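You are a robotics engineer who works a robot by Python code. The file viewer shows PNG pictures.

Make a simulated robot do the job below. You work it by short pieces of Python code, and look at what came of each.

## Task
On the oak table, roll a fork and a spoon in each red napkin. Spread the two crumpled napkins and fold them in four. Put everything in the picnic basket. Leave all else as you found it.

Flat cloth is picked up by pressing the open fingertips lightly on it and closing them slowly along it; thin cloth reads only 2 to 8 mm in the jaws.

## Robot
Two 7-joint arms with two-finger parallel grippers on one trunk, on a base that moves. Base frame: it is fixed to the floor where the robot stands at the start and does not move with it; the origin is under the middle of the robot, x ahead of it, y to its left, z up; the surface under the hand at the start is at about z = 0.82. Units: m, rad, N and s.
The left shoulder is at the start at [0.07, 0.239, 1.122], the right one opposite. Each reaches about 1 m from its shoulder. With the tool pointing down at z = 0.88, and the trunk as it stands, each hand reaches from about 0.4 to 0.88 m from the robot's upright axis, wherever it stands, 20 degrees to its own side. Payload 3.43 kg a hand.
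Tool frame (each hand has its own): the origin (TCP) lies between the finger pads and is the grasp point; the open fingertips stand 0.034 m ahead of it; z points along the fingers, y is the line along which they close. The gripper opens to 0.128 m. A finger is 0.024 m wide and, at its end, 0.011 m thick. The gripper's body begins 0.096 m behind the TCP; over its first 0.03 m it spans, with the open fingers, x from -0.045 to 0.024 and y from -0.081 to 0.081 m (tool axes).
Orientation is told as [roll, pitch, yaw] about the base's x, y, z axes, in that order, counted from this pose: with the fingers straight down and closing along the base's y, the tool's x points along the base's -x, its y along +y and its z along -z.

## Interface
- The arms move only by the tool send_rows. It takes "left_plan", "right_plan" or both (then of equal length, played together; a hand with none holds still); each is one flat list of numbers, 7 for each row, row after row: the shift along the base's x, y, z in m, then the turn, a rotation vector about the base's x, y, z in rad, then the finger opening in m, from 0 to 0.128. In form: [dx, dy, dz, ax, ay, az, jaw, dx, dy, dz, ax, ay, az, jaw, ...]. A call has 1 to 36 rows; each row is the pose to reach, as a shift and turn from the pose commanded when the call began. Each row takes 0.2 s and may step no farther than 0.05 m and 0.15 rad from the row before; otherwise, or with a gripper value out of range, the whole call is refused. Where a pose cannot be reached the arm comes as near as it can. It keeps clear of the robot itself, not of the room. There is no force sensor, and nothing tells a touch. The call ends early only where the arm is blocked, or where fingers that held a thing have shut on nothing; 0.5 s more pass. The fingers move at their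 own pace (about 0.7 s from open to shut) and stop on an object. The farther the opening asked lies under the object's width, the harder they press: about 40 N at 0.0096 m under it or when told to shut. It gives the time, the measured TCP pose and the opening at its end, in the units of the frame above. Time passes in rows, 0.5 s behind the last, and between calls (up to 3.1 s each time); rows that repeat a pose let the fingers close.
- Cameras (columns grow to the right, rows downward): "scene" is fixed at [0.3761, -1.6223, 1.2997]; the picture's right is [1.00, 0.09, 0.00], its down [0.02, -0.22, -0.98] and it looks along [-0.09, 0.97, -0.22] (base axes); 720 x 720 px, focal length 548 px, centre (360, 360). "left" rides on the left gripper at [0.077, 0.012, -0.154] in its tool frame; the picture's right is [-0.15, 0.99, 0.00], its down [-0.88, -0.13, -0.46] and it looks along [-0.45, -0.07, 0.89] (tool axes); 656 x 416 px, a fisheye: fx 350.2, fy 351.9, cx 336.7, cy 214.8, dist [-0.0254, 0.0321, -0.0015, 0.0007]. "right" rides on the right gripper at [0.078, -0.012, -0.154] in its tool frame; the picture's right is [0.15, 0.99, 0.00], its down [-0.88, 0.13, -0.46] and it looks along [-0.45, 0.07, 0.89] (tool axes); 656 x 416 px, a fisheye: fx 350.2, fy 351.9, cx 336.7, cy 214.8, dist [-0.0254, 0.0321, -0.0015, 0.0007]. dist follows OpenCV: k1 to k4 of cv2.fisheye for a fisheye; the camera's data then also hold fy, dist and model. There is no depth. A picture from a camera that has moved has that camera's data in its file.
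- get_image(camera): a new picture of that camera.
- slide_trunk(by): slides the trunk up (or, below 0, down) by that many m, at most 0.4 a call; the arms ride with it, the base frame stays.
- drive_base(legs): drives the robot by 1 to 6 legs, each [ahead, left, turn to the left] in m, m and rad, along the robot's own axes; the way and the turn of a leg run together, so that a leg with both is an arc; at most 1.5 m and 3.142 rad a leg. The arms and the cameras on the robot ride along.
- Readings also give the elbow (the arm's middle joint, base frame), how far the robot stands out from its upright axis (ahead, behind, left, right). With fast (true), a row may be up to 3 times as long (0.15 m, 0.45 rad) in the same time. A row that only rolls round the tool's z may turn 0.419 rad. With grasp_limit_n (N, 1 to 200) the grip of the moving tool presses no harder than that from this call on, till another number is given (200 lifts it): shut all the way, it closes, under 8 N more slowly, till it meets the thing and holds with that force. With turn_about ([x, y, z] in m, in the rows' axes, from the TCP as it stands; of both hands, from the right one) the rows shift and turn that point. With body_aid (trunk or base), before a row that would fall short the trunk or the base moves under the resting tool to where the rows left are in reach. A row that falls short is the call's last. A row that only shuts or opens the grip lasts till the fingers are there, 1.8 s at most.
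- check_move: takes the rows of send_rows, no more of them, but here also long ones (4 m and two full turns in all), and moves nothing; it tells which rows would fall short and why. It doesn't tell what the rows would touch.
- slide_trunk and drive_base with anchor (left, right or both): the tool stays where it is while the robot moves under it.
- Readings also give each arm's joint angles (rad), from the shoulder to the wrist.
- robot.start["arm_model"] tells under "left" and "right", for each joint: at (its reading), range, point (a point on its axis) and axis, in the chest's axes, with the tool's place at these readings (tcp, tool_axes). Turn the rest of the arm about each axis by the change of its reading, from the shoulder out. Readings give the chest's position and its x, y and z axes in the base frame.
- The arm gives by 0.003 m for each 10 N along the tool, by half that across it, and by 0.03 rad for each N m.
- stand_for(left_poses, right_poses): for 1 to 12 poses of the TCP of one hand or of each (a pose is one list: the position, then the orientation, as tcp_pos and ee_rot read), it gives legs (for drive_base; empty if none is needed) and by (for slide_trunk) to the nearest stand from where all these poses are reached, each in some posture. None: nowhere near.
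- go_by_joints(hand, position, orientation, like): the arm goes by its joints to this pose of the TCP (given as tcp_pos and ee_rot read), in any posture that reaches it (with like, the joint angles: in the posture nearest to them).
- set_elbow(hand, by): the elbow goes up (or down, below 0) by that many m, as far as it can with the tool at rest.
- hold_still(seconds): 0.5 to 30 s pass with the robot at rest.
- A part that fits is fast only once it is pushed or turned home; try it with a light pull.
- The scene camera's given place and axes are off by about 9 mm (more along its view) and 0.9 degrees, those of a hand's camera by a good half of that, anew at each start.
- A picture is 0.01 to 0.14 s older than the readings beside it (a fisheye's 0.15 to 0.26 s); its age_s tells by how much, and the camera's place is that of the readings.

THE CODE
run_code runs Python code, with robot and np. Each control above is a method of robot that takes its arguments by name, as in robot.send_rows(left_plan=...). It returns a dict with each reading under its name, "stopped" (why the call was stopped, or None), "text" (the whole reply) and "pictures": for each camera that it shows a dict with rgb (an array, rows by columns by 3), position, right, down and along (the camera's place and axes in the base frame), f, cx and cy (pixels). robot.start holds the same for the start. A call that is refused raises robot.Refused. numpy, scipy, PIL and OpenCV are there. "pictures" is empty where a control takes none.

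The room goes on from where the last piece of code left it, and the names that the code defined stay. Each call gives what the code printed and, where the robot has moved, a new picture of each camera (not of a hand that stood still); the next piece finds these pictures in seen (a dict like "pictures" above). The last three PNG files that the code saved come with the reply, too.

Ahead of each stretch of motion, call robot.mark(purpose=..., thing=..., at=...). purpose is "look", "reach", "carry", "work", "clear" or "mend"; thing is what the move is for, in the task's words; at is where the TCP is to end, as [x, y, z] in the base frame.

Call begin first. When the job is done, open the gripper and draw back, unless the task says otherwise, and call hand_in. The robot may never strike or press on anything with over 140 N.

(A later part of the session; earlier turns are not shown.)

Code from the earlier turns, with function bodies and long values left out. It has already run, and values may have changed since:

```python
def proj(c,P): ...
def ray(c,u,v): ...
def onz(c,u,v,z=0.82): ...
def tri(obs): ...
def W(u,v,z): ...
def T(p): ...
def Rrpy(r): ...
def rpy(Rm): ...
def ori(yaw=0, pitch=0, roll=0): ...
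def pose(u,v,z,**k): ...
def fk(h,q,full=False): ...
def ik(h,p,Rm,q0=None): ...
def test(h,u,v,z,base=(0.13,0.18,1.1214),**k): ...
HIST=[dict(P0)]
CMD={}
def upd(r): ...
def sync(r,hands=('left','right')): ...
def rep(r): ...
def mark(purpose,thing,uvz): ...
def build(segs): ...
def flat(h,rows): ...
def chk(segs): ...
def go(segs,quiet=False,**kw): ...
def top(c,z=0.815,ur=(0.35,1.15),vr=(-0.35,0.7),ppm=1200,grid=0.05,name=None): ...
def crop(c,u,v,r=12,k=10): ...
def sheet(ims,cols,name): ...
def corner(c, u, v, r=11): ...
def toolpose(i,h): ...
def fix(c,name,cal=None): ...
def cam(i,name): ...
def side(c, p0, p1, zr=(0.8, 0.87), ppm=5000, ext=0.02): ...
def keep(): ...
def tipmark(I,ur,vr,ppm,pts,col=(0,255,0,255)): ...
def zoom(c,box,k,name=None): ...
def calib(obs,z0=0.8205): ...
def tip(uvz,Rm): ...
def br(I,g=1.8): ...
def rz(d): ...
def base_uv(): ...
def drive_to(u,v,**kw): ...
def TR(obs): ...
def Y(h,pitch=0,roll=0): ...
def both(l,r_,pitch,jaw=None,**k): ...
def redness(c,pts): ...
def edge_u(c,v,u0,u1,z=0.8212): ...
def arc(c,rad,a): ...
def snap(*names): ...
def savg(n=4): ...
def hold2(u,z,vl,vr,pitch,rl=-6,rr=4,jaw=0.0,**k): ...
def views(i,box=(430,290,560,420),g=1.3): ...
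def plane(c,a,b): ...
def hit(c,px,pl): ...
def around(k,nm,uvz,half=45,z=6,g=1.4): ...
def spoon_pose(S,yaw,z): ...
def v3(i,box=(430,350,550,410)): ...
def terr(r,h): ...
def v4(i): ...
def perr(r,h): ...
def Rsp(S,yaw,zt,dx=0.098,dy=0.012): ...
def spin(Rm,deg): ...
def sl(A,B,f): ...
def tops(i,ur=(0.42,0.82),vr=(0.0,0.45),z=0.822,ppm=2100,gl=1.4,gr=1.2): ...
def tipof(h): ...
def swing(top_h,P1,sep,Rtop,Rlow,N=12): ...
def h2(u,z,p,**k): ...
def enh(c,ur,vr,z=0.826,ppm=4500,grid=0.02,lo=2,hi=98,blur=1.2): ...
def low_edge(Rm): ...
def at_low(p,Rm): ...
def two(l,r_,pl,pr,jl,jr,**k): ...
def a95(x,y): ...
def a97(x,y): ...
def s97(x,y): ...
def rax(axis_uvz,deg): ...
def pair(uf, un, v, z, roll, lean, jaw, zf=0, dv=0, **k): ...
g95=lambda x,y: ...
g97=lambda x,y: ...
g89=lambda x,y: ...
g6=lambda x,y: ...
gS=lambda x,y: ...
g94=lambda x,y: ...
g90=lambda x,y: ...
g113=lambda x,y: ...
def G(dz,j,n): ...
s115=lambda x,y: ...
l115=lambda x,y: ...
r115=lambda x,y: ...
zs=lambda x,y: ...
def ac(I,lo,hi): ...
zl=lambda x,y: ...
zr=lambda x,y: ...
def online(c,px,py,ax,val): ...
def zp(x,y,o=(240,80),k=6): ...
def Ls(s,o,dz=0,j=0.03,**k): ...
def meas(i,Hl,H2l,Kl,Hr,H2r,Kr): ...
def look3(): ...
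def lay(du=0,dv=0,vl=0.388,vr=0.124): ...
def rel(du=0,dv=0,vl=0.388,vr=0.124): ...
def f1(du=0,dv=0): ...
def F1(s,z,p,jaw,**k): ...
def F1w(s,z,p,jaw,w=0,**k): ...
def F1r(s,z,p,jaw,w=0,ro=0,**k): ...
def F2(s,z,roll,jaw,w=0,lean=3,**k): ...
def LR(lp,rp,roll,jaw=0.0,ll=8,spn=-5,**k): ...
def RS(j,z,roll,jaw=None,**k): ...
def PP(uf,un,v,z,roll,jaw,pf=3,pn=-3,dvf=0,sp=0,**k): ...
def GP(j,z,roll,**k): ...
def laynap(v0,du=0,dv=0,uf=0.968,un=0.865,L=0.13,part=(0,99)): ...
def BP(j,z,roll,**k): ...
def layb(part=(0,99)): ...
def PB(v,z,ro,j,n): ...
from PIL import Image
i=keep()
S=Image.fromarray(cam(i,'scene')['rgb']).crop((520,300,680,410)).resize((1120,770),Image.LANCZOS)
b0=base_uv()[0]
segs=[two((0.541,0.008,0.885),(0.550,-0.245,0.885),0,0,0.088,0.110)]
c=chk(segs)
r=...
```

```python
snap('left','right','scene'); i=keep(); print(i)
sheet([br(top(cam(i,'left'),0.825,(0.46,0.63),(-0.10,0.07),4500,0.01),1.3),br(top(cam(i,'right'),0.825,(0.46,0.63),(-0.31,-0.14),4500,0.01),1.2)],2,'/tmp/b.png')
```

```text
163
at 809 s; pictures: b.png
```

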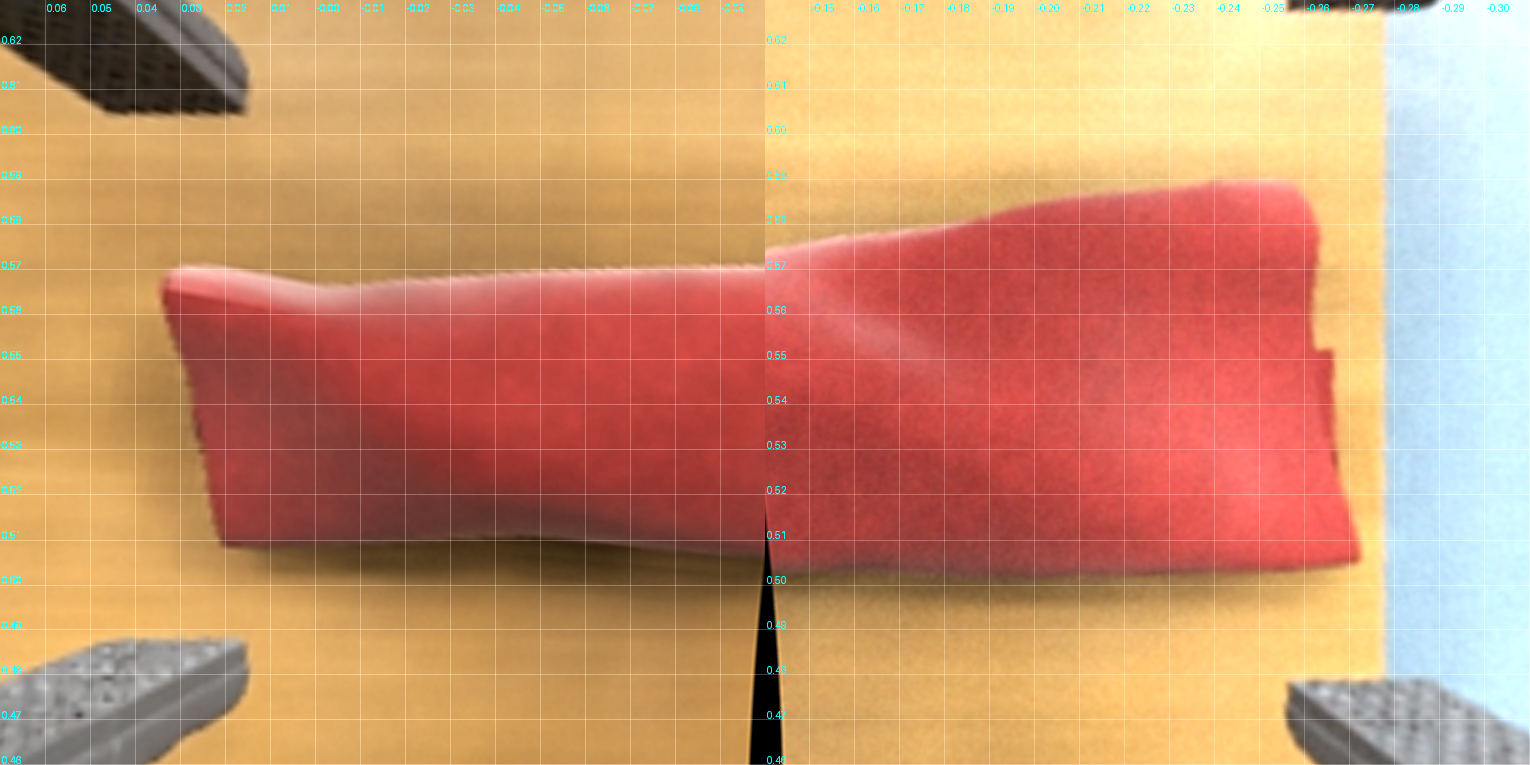

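```python
import linecache
ks=[k for k in linecache.cache if not str(k).startswith('/usr') and 'site-packages' not in str(k)]
print(len(ks),ks[-25:])
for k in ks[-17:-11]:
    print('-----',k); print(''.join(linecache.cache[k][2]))
```

```text
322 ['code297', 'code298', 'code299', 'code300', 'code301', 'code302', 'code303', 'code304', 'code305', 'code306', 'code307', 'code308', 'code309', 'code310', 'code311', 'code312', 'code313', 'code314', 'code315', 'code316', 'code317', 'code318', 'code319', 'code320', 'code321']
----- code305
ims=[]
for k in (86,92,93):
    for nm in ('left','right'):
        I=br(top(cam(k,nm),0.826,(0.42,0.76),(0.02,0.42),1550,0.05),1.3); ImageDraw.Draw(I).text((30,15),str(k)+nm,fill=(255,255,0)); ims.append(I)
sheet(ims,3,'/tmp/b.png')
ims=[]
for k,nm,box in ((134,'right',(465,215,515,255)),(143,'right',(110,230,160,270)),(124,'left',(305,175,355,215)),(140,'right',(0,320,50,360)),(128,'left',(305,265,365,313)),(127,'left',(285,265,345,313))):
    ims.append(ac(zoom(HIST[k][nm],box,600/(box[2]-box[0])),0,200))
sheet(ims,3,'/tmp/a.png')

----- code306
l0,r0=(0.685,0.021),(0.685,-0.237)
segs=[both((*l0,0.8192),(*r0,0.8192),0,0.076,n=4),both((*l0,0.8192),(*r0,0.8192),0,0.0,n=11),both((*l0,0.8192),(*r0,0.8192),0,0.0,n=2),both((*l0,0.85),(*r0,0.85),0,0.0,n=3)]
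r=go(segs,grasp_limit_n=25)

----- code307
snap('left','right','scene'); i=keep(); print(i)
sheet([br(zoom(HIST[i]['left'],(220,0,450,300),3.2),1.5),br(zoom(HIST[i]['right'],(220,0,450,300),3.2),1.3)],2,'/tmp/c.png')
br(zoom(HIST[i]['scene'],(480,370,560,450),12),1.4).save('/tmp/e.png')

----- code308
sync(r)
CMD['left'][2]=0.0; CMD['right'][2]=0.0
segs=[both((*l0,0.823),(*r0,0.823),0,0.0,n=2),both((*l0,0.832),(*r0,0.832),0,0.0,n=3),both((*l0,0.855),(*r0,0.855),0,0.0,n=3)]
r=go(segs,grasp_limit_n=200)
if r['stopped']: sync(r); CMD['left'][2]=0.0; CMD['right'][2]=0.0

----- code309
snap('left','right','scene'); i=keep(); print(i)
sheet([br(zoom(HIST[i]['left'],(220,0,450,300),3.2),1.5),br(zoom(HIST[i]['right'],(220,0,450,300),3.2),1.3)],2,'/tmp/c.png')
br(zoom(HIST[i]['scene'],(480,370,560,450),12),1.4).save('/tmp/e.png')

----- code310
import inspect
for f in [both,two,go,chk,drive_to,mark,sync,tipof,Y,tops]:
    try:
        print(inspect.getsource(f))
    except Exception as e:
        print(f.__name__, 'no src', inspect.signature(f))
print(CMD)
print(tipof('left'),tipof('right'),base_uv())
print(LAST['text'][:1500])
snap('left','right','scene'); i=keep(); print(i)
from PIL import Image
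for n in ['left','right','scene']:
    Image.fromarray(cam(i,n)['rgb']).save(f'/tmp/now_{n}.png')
at 809 s; pictures: none, as the robot has not moved
```

```python
l1,r1=(0.542,0.006),(0.547,-0.245)
mark('reach','second rolled red napkin with fork and spoon',(0.542,0.006,0.853))
segs=[two((*l1,0.835),(*r1,0.835),0,0,0.086,0.106,n=2),
      two((*l1,0.8192),(*r1,0.8192),0,0,0.086,0.106,n=2),
      two((l1[0]+0.001,l1[1],0.8192),(r1[0]-0.001,r1[1],0.8192),0,0,0.0,0.0,n=12)]
c=chk(segs)
r=go(segs,grasp_limit_n=25)
```

```text
16 rows: every row is in reach
t 816.5 stopped: None
left uvz [0.5428 0.0051 0.8537] err mm [-0.2 -0.9  0.5] rot err [0.005 0.002 0.002] jaw 0.004 q [ 1.52  0.19 -1.96  2.   -1.79  1.24  0.27]
right uvz [ 0.5458 -0.2462  0.8536] err mm [-0.2 -1.2  0.4] rot err [0.007 0.002 0.003] jaw 0.0129 q [ 1.51  0.96 -2.    2.24 -1.91  1.22 -0.21]
at 817 s; pictures: scene, right, left
```

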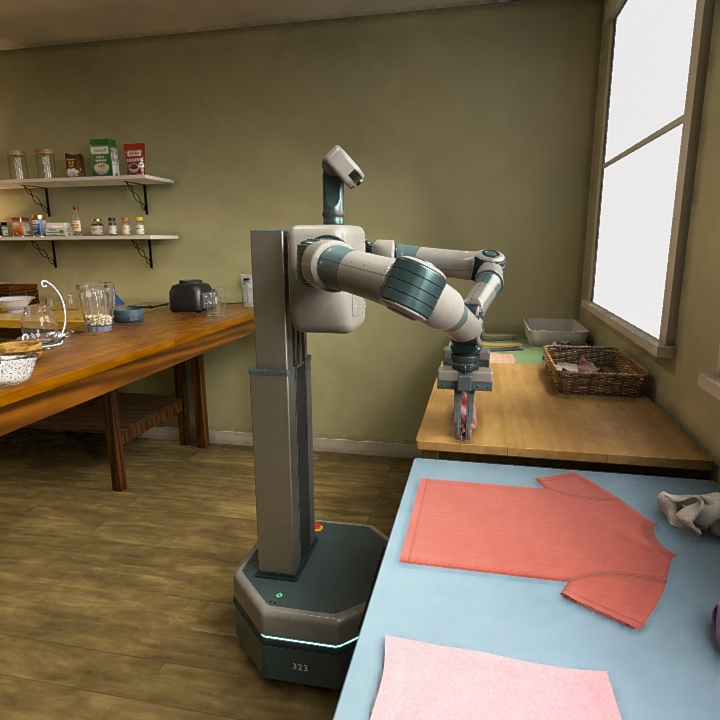

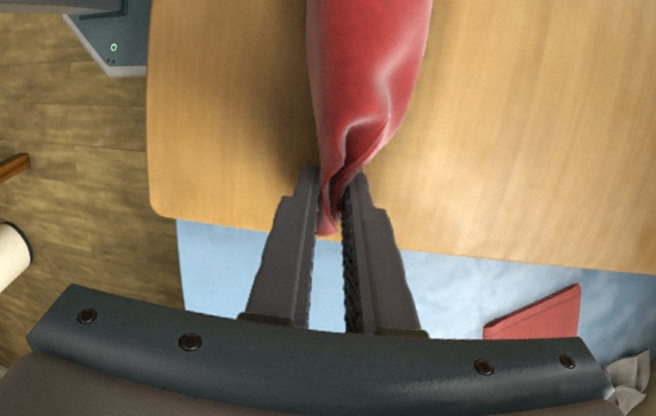

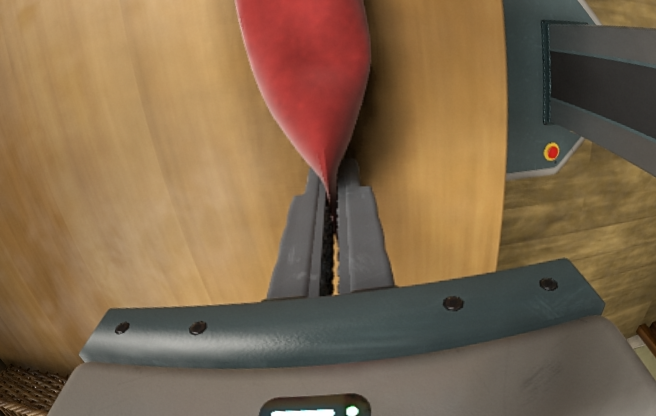

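```python
snap('left','right','scene'); i=keep(); print(i)
sheet([br(zoom(HIST[i]['left'],(220,0,450,300),3.2),1.5),br(zoom(HIST[i]['right'],(220,0,450,300),3.2),1.3)],2,'/tmp/c.png')
br(zoom(HIST[i]['scene'],(425,375,505,455),12),1.4).save('/tmp/e.png')
```

```text
164
at 817 s; pictures: c.png, e.png
```

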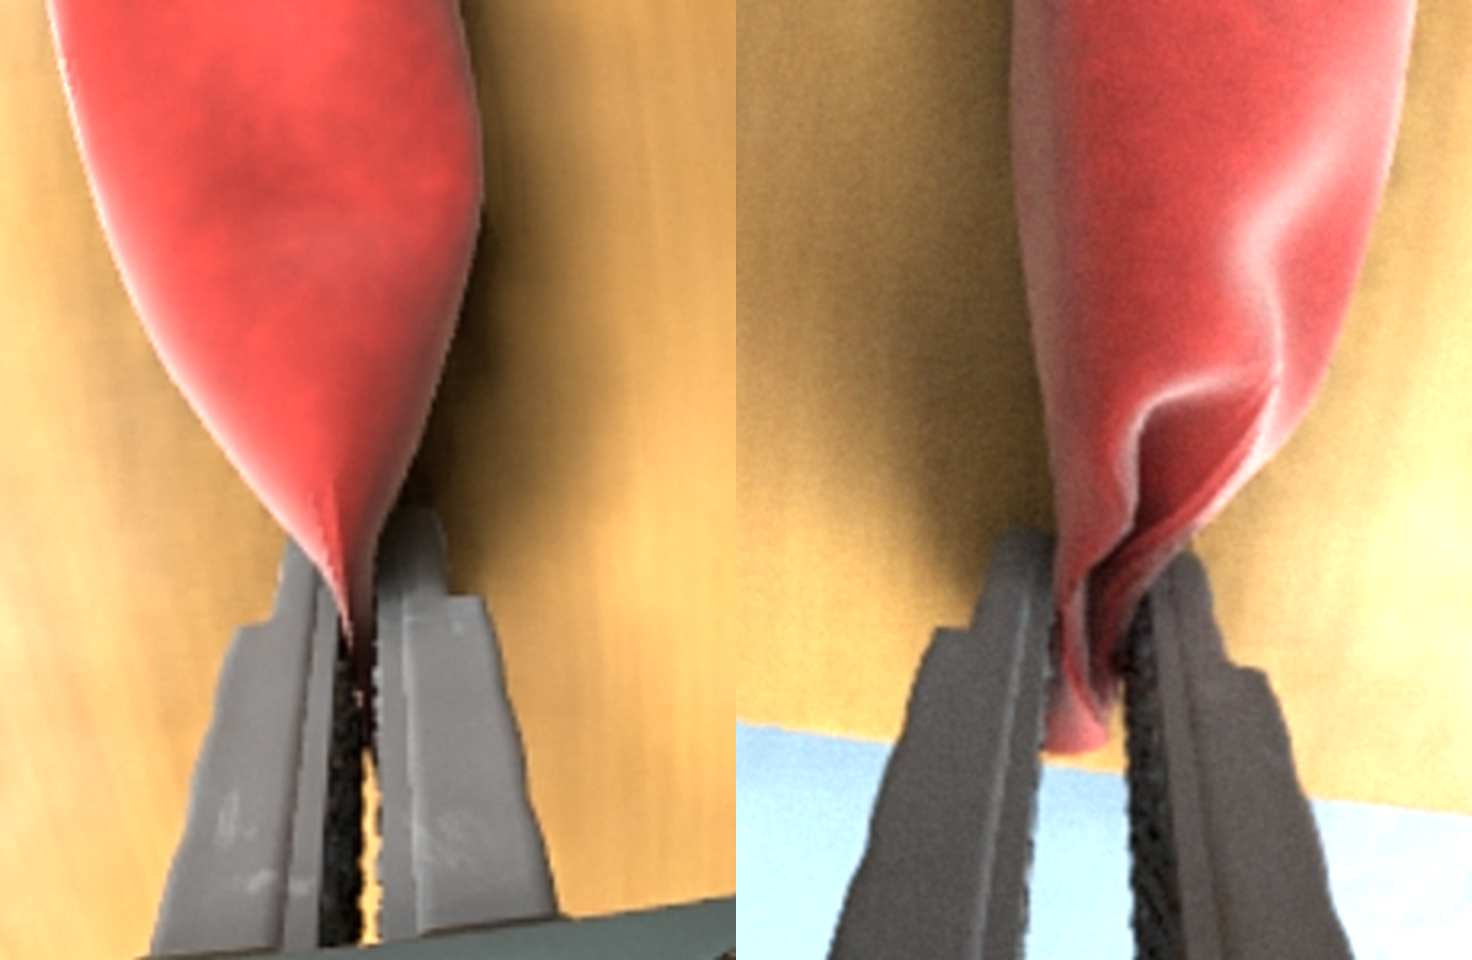

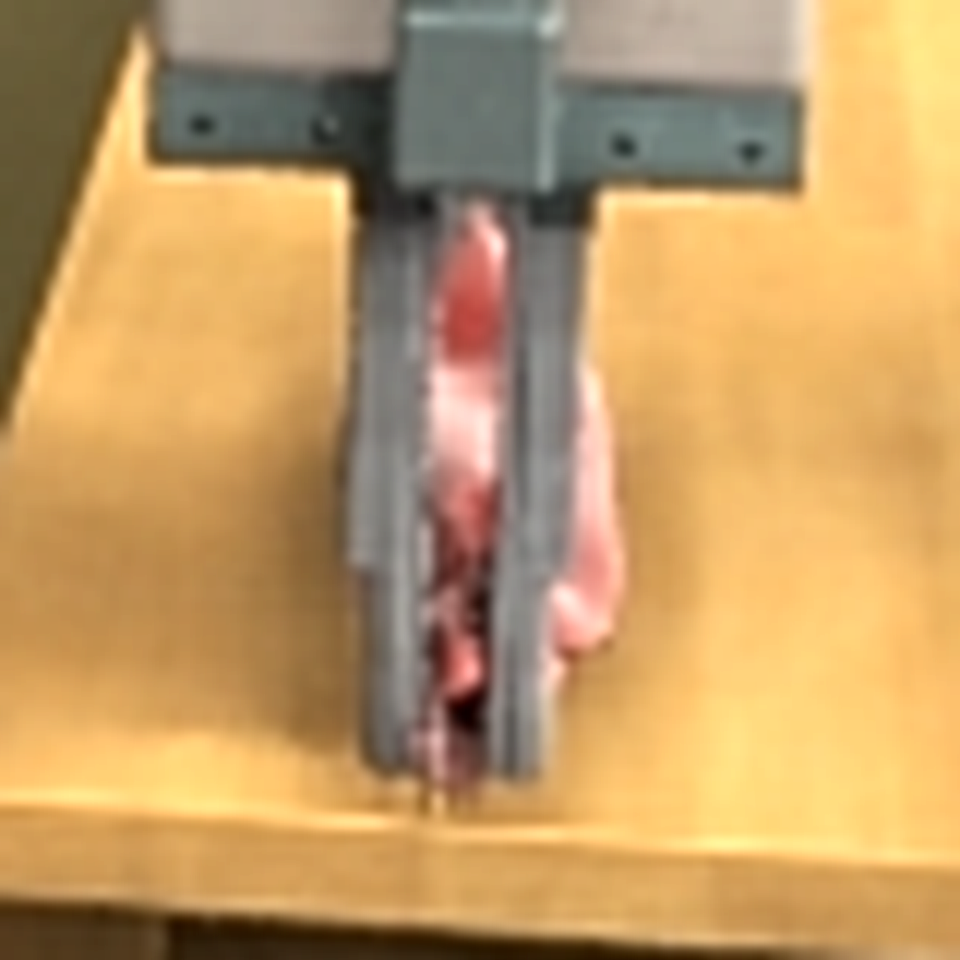

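```python
l1,r1=(0.543,0.006),(0.546,-0.245)
mark('carry','second rolled red napkin with fork and spoon',(0.888,0.55,0.878))
segs=[both((*l1,0.823),(*r1,0.823),0,0.0,n=2),both((*l1,0.832),(*r1,0.832),0,0.0,n=3),both((l1[0]+0.003,l1[1]+0.002,0.86),(r1[0]+0.002,r1[1]+0.002,0.86),0,0.0,n=3)]
r=go(segs,grasp_limit_n=200)
if r['stopped']: sync(r); CMD['left'][2]=0.0; CMD['right'][2]=0.0
```

```text
t 819.6 stopped: None
left uvz [0.5457 0.0079 0.8937] err mm [-0.3 -0.1 -0.3] rot err [-0.002  0.002  0.002] jaw 0.004 q [ 1.58  0.21 -1.92  2.04 -1.72  1.25  0.26]
right uvz [ 0.5479 -0.2429  0.894 ] err mm [-0.1  0.1  0. ] rot err [0.003 0.003 0.   ] jaw 0.0116 q [ 1.57  0.96 -1.95  2.28 -1.83  1.28 -0.2 ]
at 820 s; pictures: scene, right, left
```

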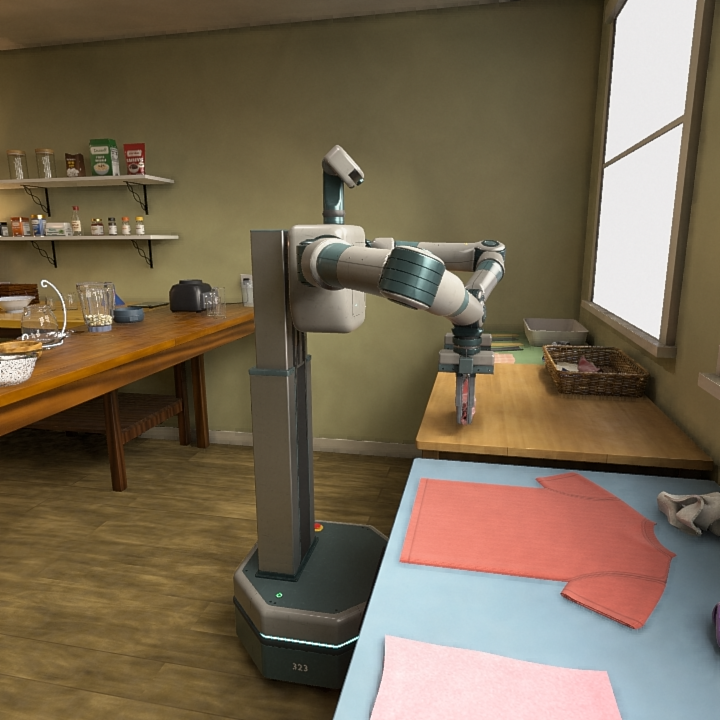

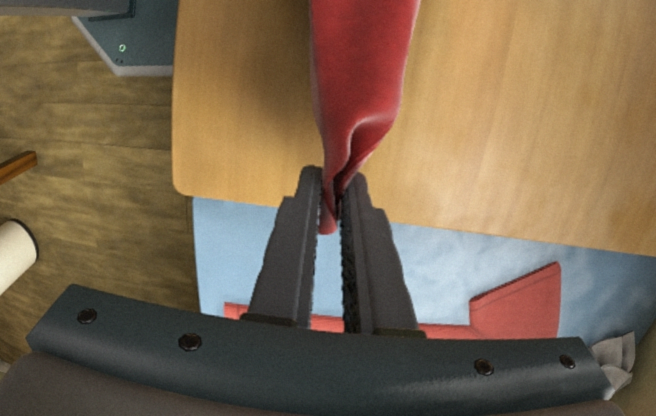

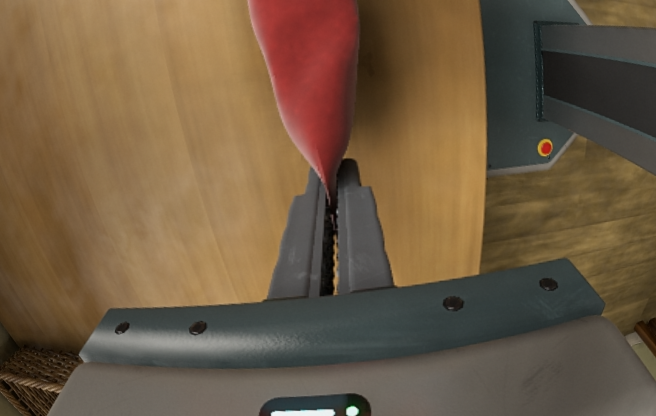

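```python
snap('left','right','scene'); i=keep(); print(i)
sheet([br(zoom(HIST[i]['left'],(220,0,450,300),3.2),1.5),br(zoom(HIST[i]['right'],(220,0,450,300),3.2),1.3)],2,'/tmp/c.png')
br(zoom(HIST[i]['scene'],(425,365,505,445),12),1.4).save('/tmp/e.png')
```

```text
165
at 820 s; pictures: c.png, e.png
```

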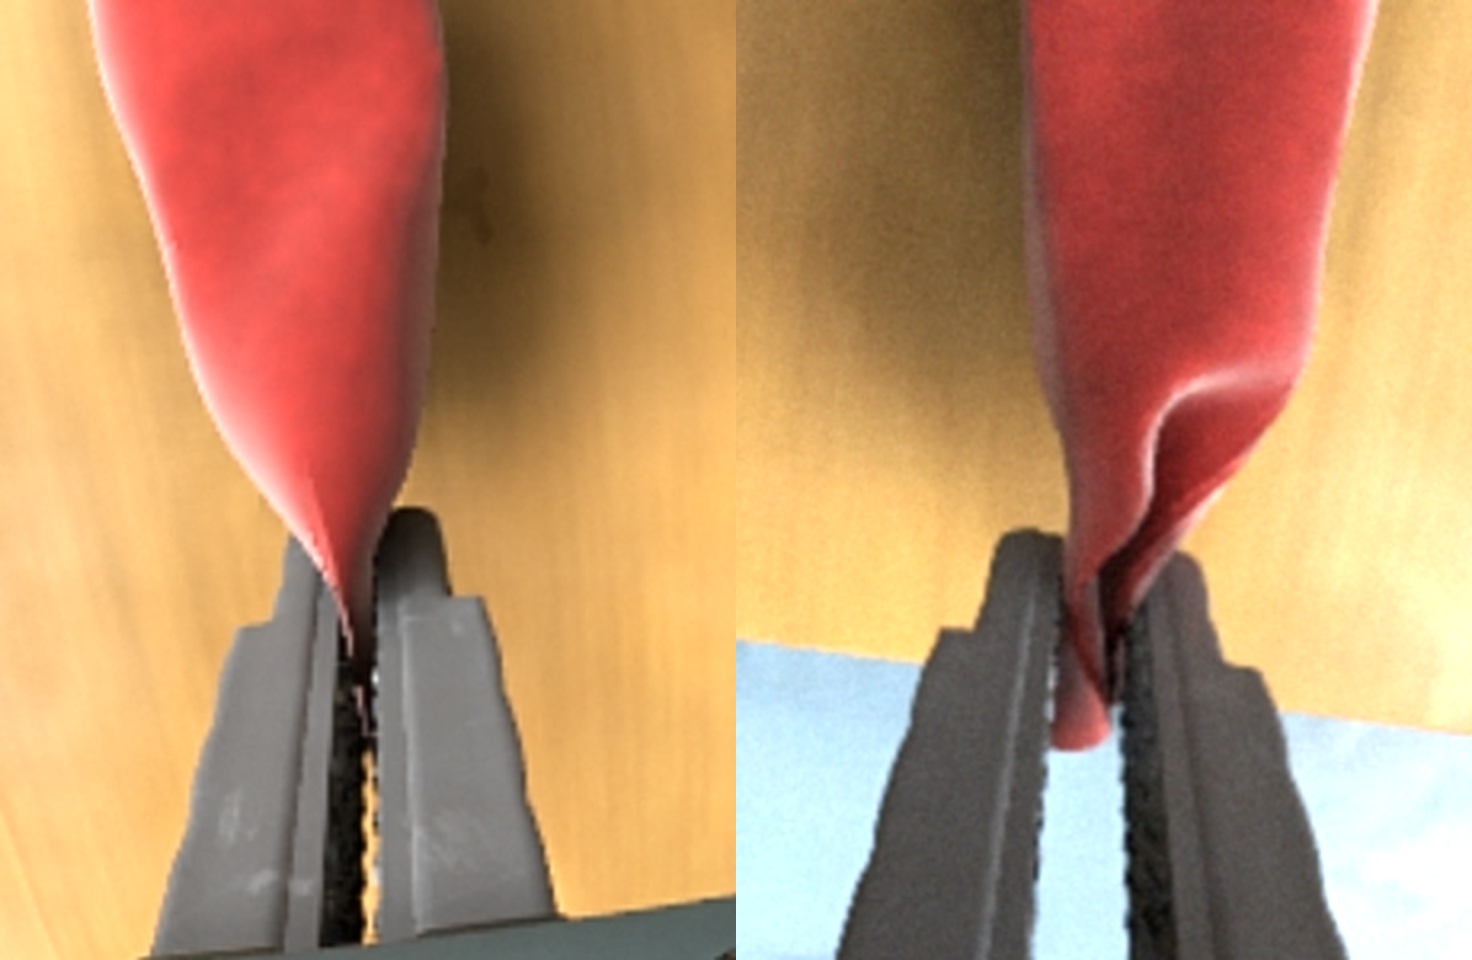

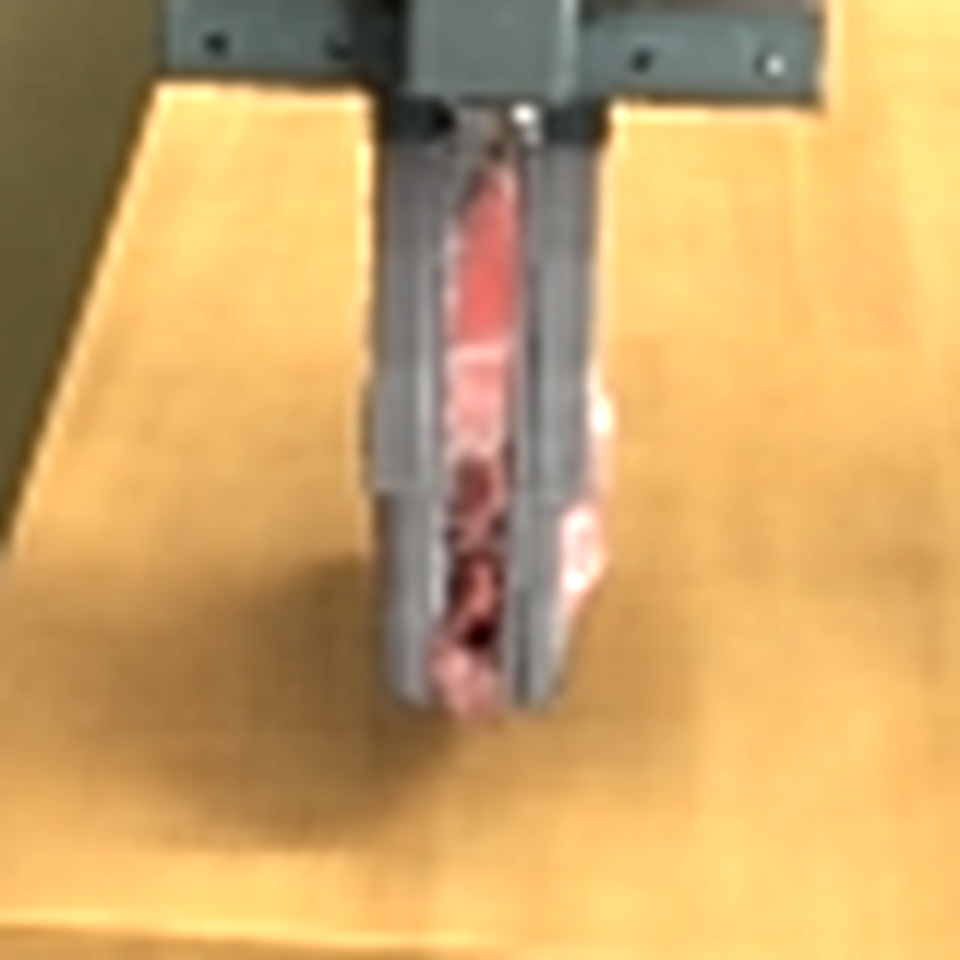

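```python
sep=0.251
def pr(u,v,z,p=0,j=0.0,**k): return both((u,v,z),(u,v-sep,z),p,j,**k)
segs=[pr(0.565,0.04,0.885,n=3),pr(0.63,0.18,0.935,n=6),pr(0.682,0.305,0.97,n=6),pr(0.692,0.328,0.975,n=2)]
c=chk(segs)
if 'every row' in c['text']:
    r=go(segs)
```

```text
17 rows: every row is in reach
t 824.5 stopped: None
left uvz [0.6922 0.3286 1.0088] err mm [ 0.2  0.6 -0.2] rot err [ 0.003 -0.002 -0.   ] jaw 0.004 q [ 1.82  0.86 -1.91  1.83 -1.46  1.38 -0.65]
right uvz [0.6915 0.0773 1.0086] err mm [-0.5  0.3 -0.4] rot err [ 0.    -0.004  0.   ] jaw 0.0116 q [ 1.69  0.16 -1.73  1.58 -1.46  1.43 -0.16]
at 824 s; pictures: scene, right, left
```

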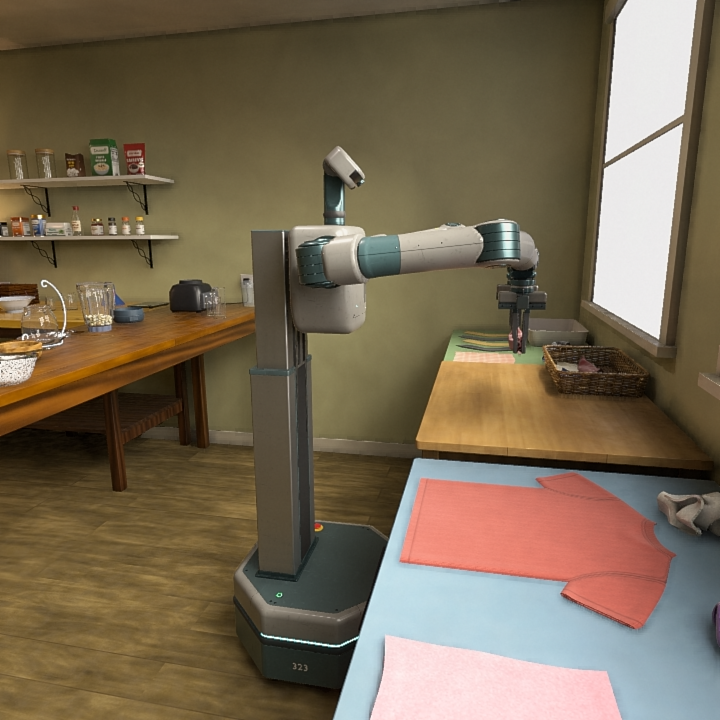

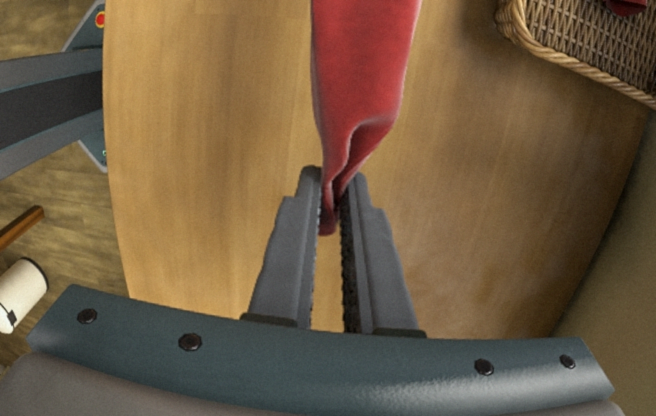

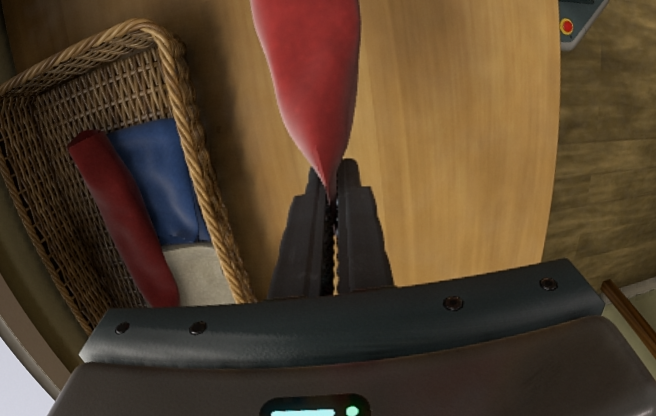

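```python
r=drive_to(0.298,0.24)
print(tipof('left'),tipof('right'))
```

```text
t 837.2 stopped: None
left uvz [0.8865 0.5442 1.0098] err mm [0. 0. 0.] rot err [0. 0. 0.] jaw 0.004 q [ 1.82  0.86 -1.91  1.83 -1.46  1.38 -0.65]
right uvz [0.887  0.2928 1.0093] err mm [0. 0. 0.] rot err [0. 0. 0.] jaw 0.0116 q [ 1.69  0.16 -1.73  1.58 -1.46  1.43 -0.16]
base (array([0.2953424 , 0.23493182]), -0.11)
[0.88661047 0.54422701 0.97580014] [0.88712381 0.29284592 0.97530034]
at 837 s; pictures: scene, right, left
```

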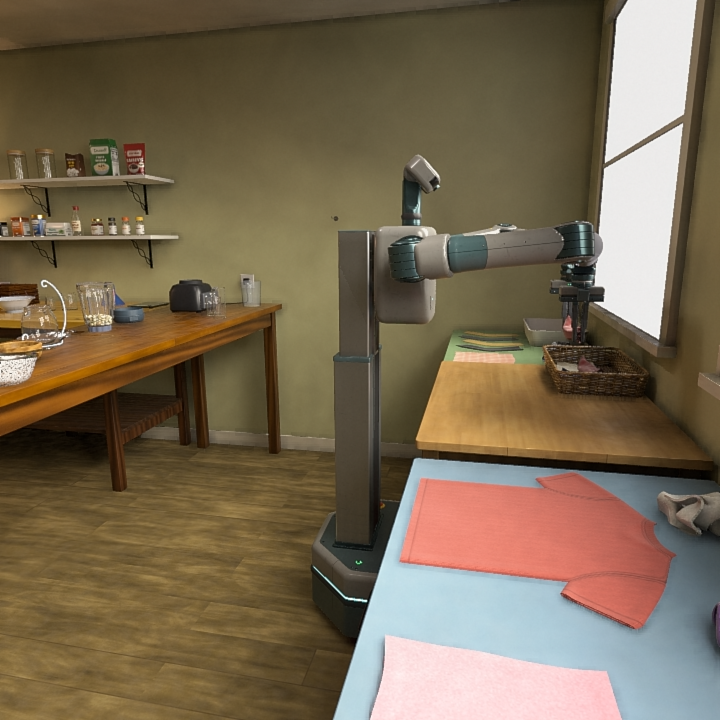

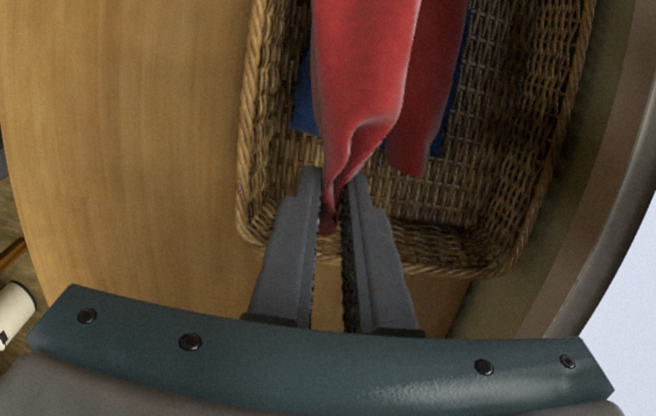

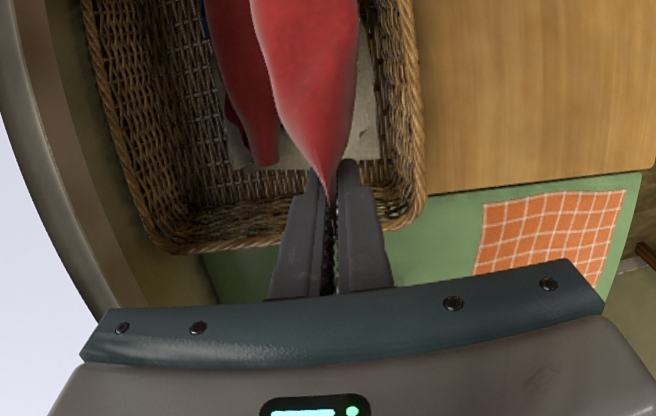

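```python
snap('left','right','scene'); i=keep(); print(i)
S=Image.fromarray(cam(i,'scene')['rgb']).crop((520,280,680,410)).resize((1120,910),Image.LANCZOS); S.save('/tmp/a.png')
tops(i,ur=(0.78,1.12),vr=(0.15,0.67),z=0.85,ppm=1700,gl=2,gr=2)
```

```text
166
at 837 s; pictures: a.png, b.png
```

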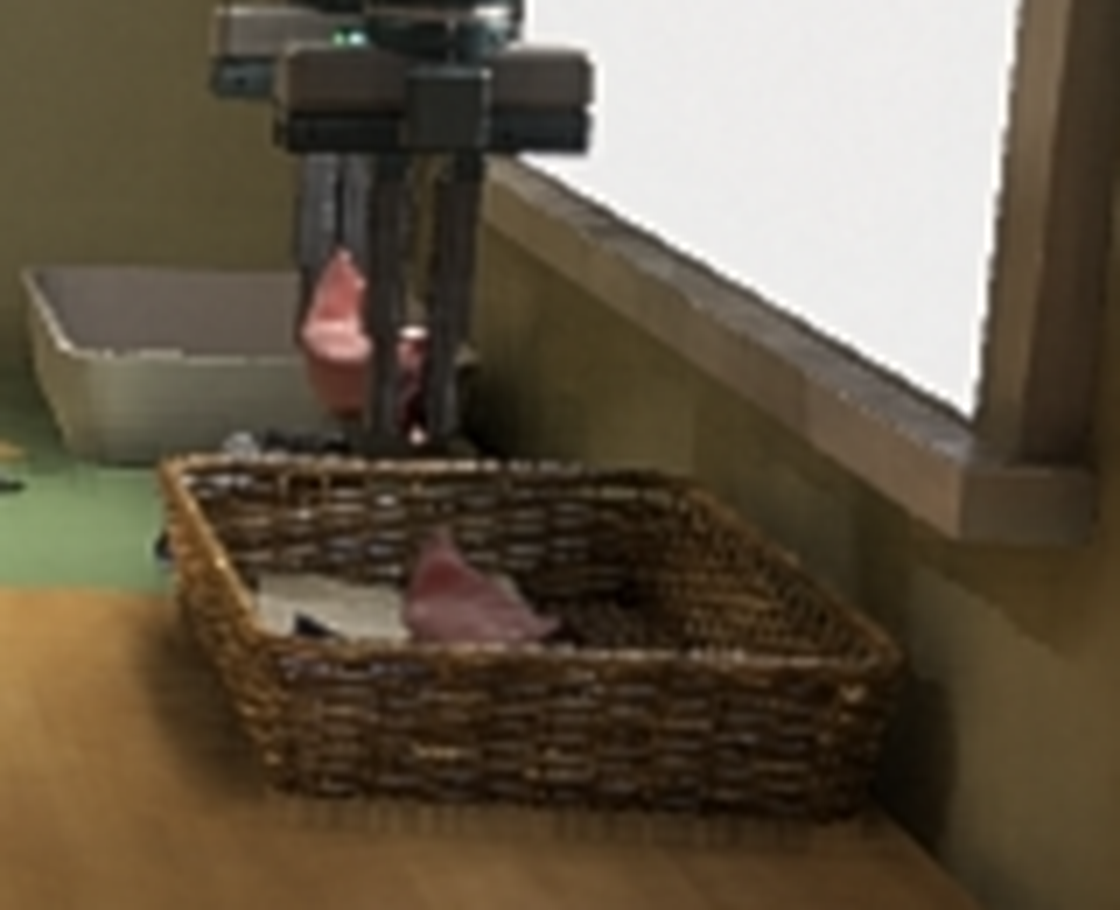

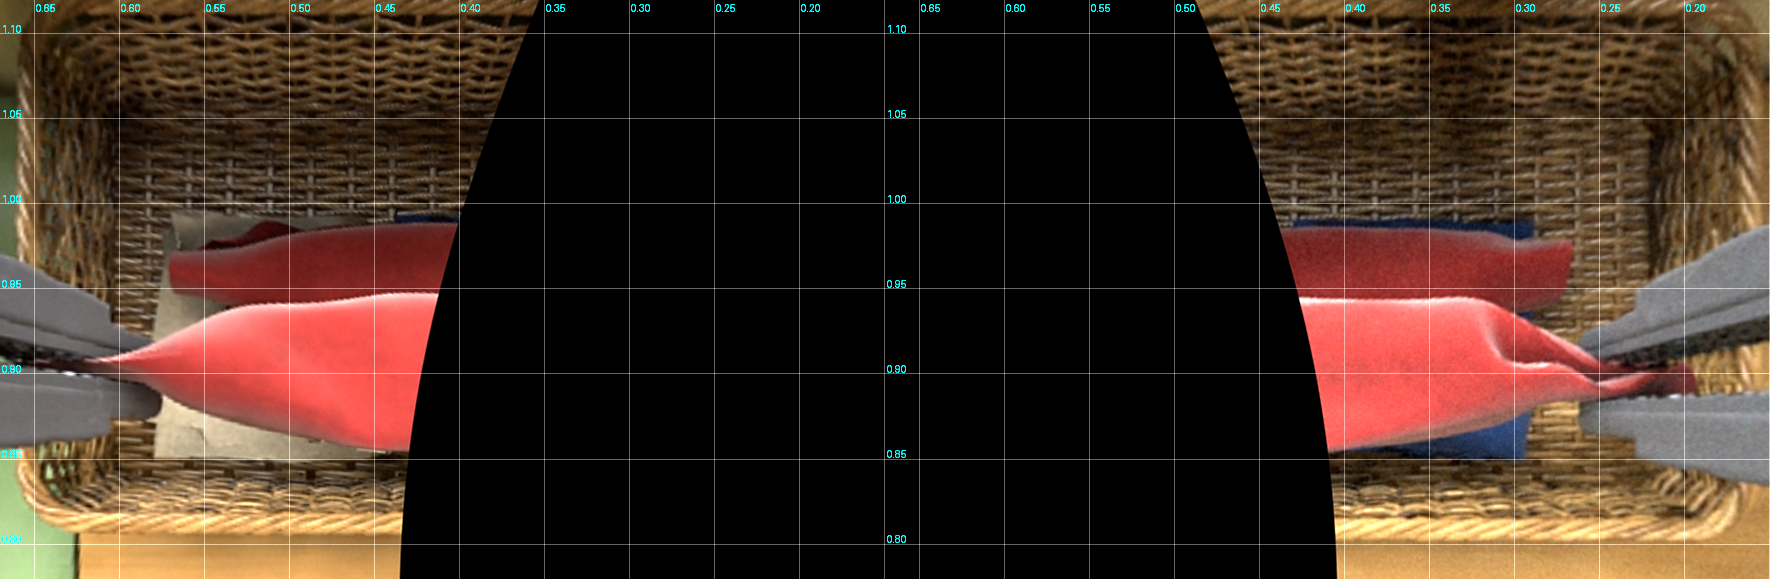

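```python
vl=0.550; vr_=vl-sep
segs=[both((0.888,vl,0.89),(0.888,vr_,0.888),0,0.0,n=4),
      both((0.886,vl,0.855),(0.886,vr_,0.851),0,0.0,n=3),
      both((0.885,vl,0.842),(0.885,vr_,0.838),0,0.0,n=3)]
c=chk(segs)
if 'every row' in c['text']:
    r=go(segs)
```

```text
10 rows: every row is in reach
t 839.9 stopped: None
left uvz [0.8852 0.5506 0.8757] err mm [ 0.2  0.6 -0.3] rot err [0.    0.    0.002] jaw 0.004 q [ 1.6   0.84 -1.97  1.78 -1.64  1.19 -0.64]
right uvz [0.8855 0.2993 0.8714] err mm [ 0.5  0.3 -0.6] rot err [ 0.    -0.004  0.002] jaw 0.0116 q [ 1.5   0.12 -1.84  1.51 -1.64  1.29 -0.15]
at 840 s; pictures: scene, right, left
```

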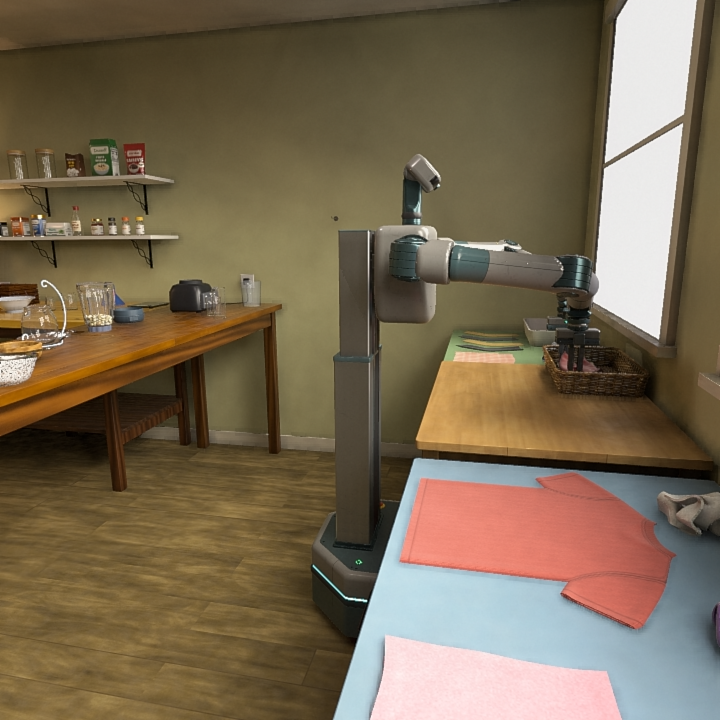

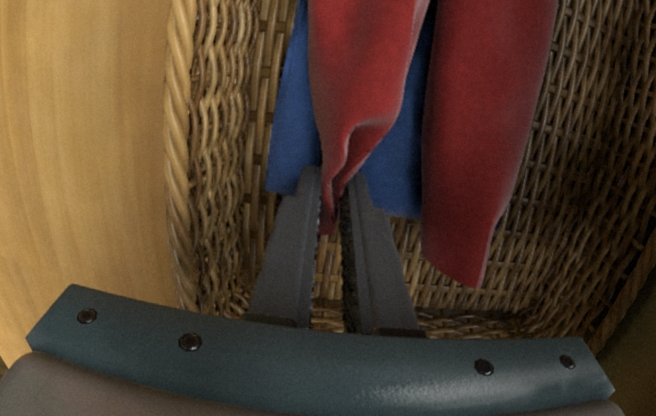

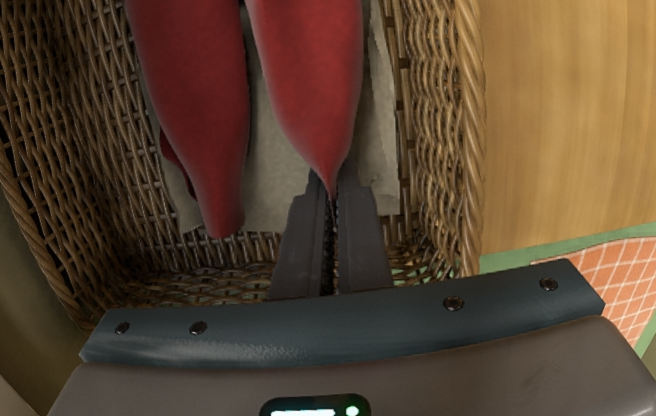

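```python
mark('clear','second rolled red napkin with fork and spoon',(0.888,0.55,0.88))
segs=[both((0.887,vl,0.843),(0.887,vr_,0.839),0,0.03,n=2),
      both((0.889,vl+0.003,0.846),(0.889,vr_-0.003,0.842),0,0.058,n=3)]
r=go(segs)
```

```text
t 841.3 stopped: None
left uvz [0.8898 0.5541 0.8791] err mm [ 0.8  1.1 -0.9] rot err [-0.003  0.002  0.002] jaw 0.0578 q [ 1.6   0.84 -1.97  1.76 -1.62  1.2  -0.66]
right uvz [0.8894 0.2964 0.8755] err mm [ 0.4  0.4 -0.5] rot err [-0.002 -0.     0.001] jaw 0.0578 q [ 1.5   0.13 -1.84  1.5  -1.63  1.29 -0.17]
at 841 s; pictures: scene, right, left
```

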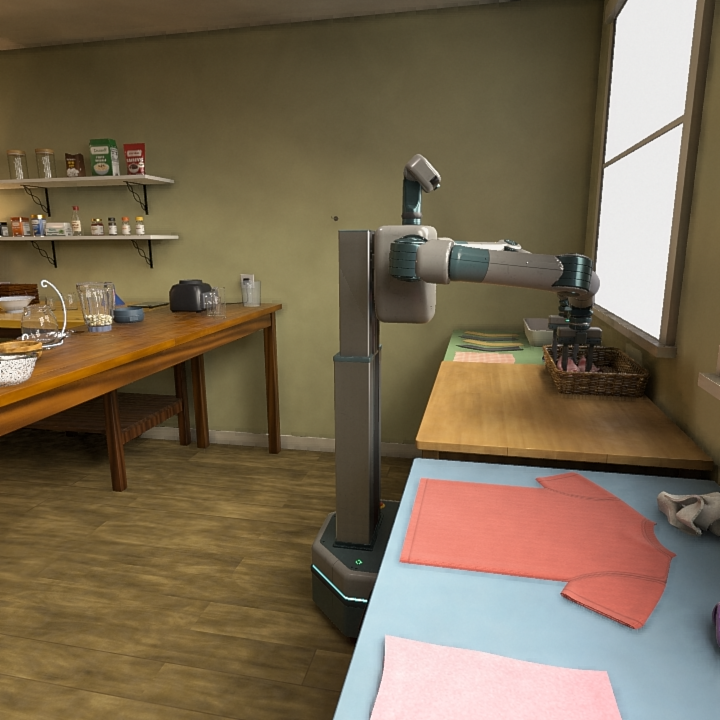

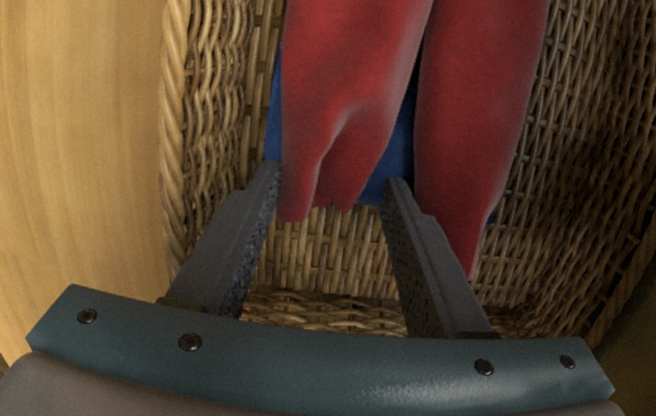

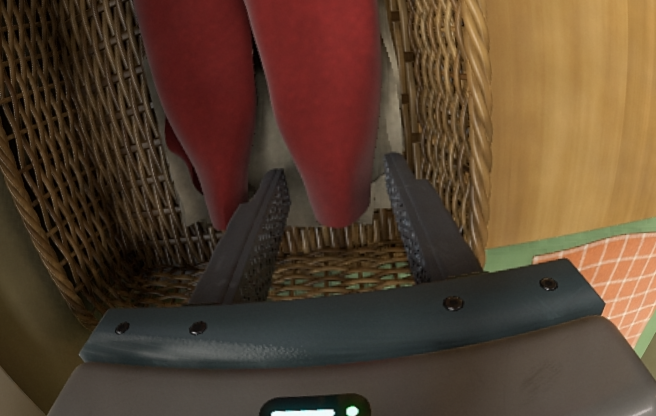

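```python
mark('clear','picnic basket',(0.87,0.54,1.04))
segs=[both((0.889,vl+0.013,0.86),(0.887,vr_-0.022,0.856),0,0.06,n=2),
      both((0.889,vl+0.015,0.92),(0.887,vr_-0.026,0.92),0,0.064,n=2),
      both((0.87,0.545,1.005),(0.87,0.288,1.005),0,0.10,n=3)]
c=chk(segs)
if 'every row' in c['text']:
    r=go(segs)
```

```text
7 rows: every row is in reach
t 843.3 stopped: None
left uvz [0.8706 0.5458 1.0379] err mm [ 0.6  0.8 -1.1] rot err [0.002 0.002 0.004] jaw 0.0997 q [ 1.86  0.89 -1.88  1.88 -1.43  1.44 -0.63]
right uvz [0.871  0.2886 1.0384] err mm [ 1.   0.6 -0.6] rot err [ 0.    -0.002  0.001] jaw 0.0997 q [ 1.74  0.18 -1.7   1.64 -1.42  1.46 -0.12]
at 843 s; pictures: scene, right, left
```

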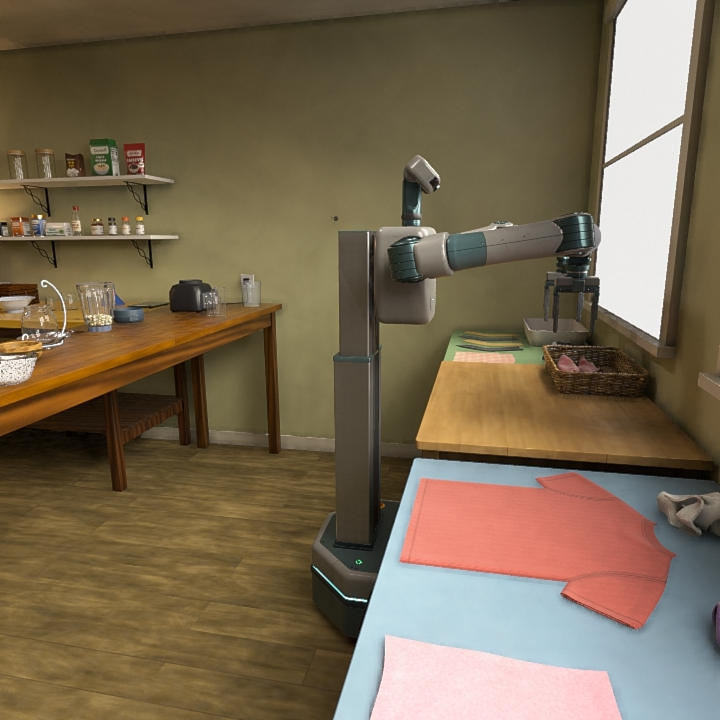

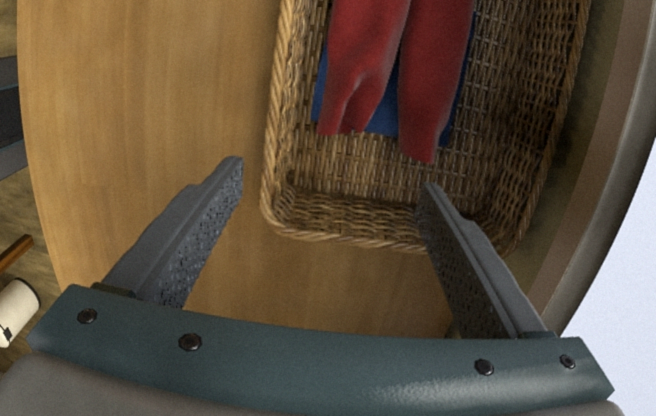

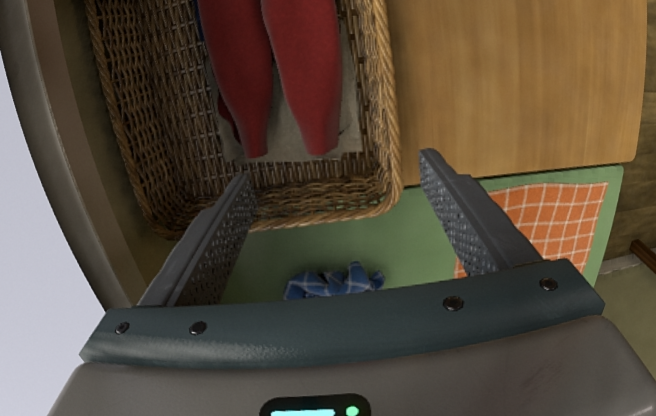

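```python
snap('left','right','scene'); i=keep(); print(i)
S=Image.fromarray(cam(i,'scene')['rgb']).crop((520,300,680,410)).resize((1120,770),Image.LANCZOS); br(S,1.3).save('/tmp/a.png')
tops(i,ur=(0.78,1.12),vr=(0.15,0.67),z=0.85,ppm=1700,gl=1.8,gr=1.8)
sheet([br(zoom(HIST[i]['left'],(160,0,440,260),3.2),1.8),br(zoom(HIST[i]['right'],(240,0,520,260),3.2),1.8)],2,'/tmp/c.png')
```

```text
167
at 843 s; pictures: a.png, b.png, c.png
```

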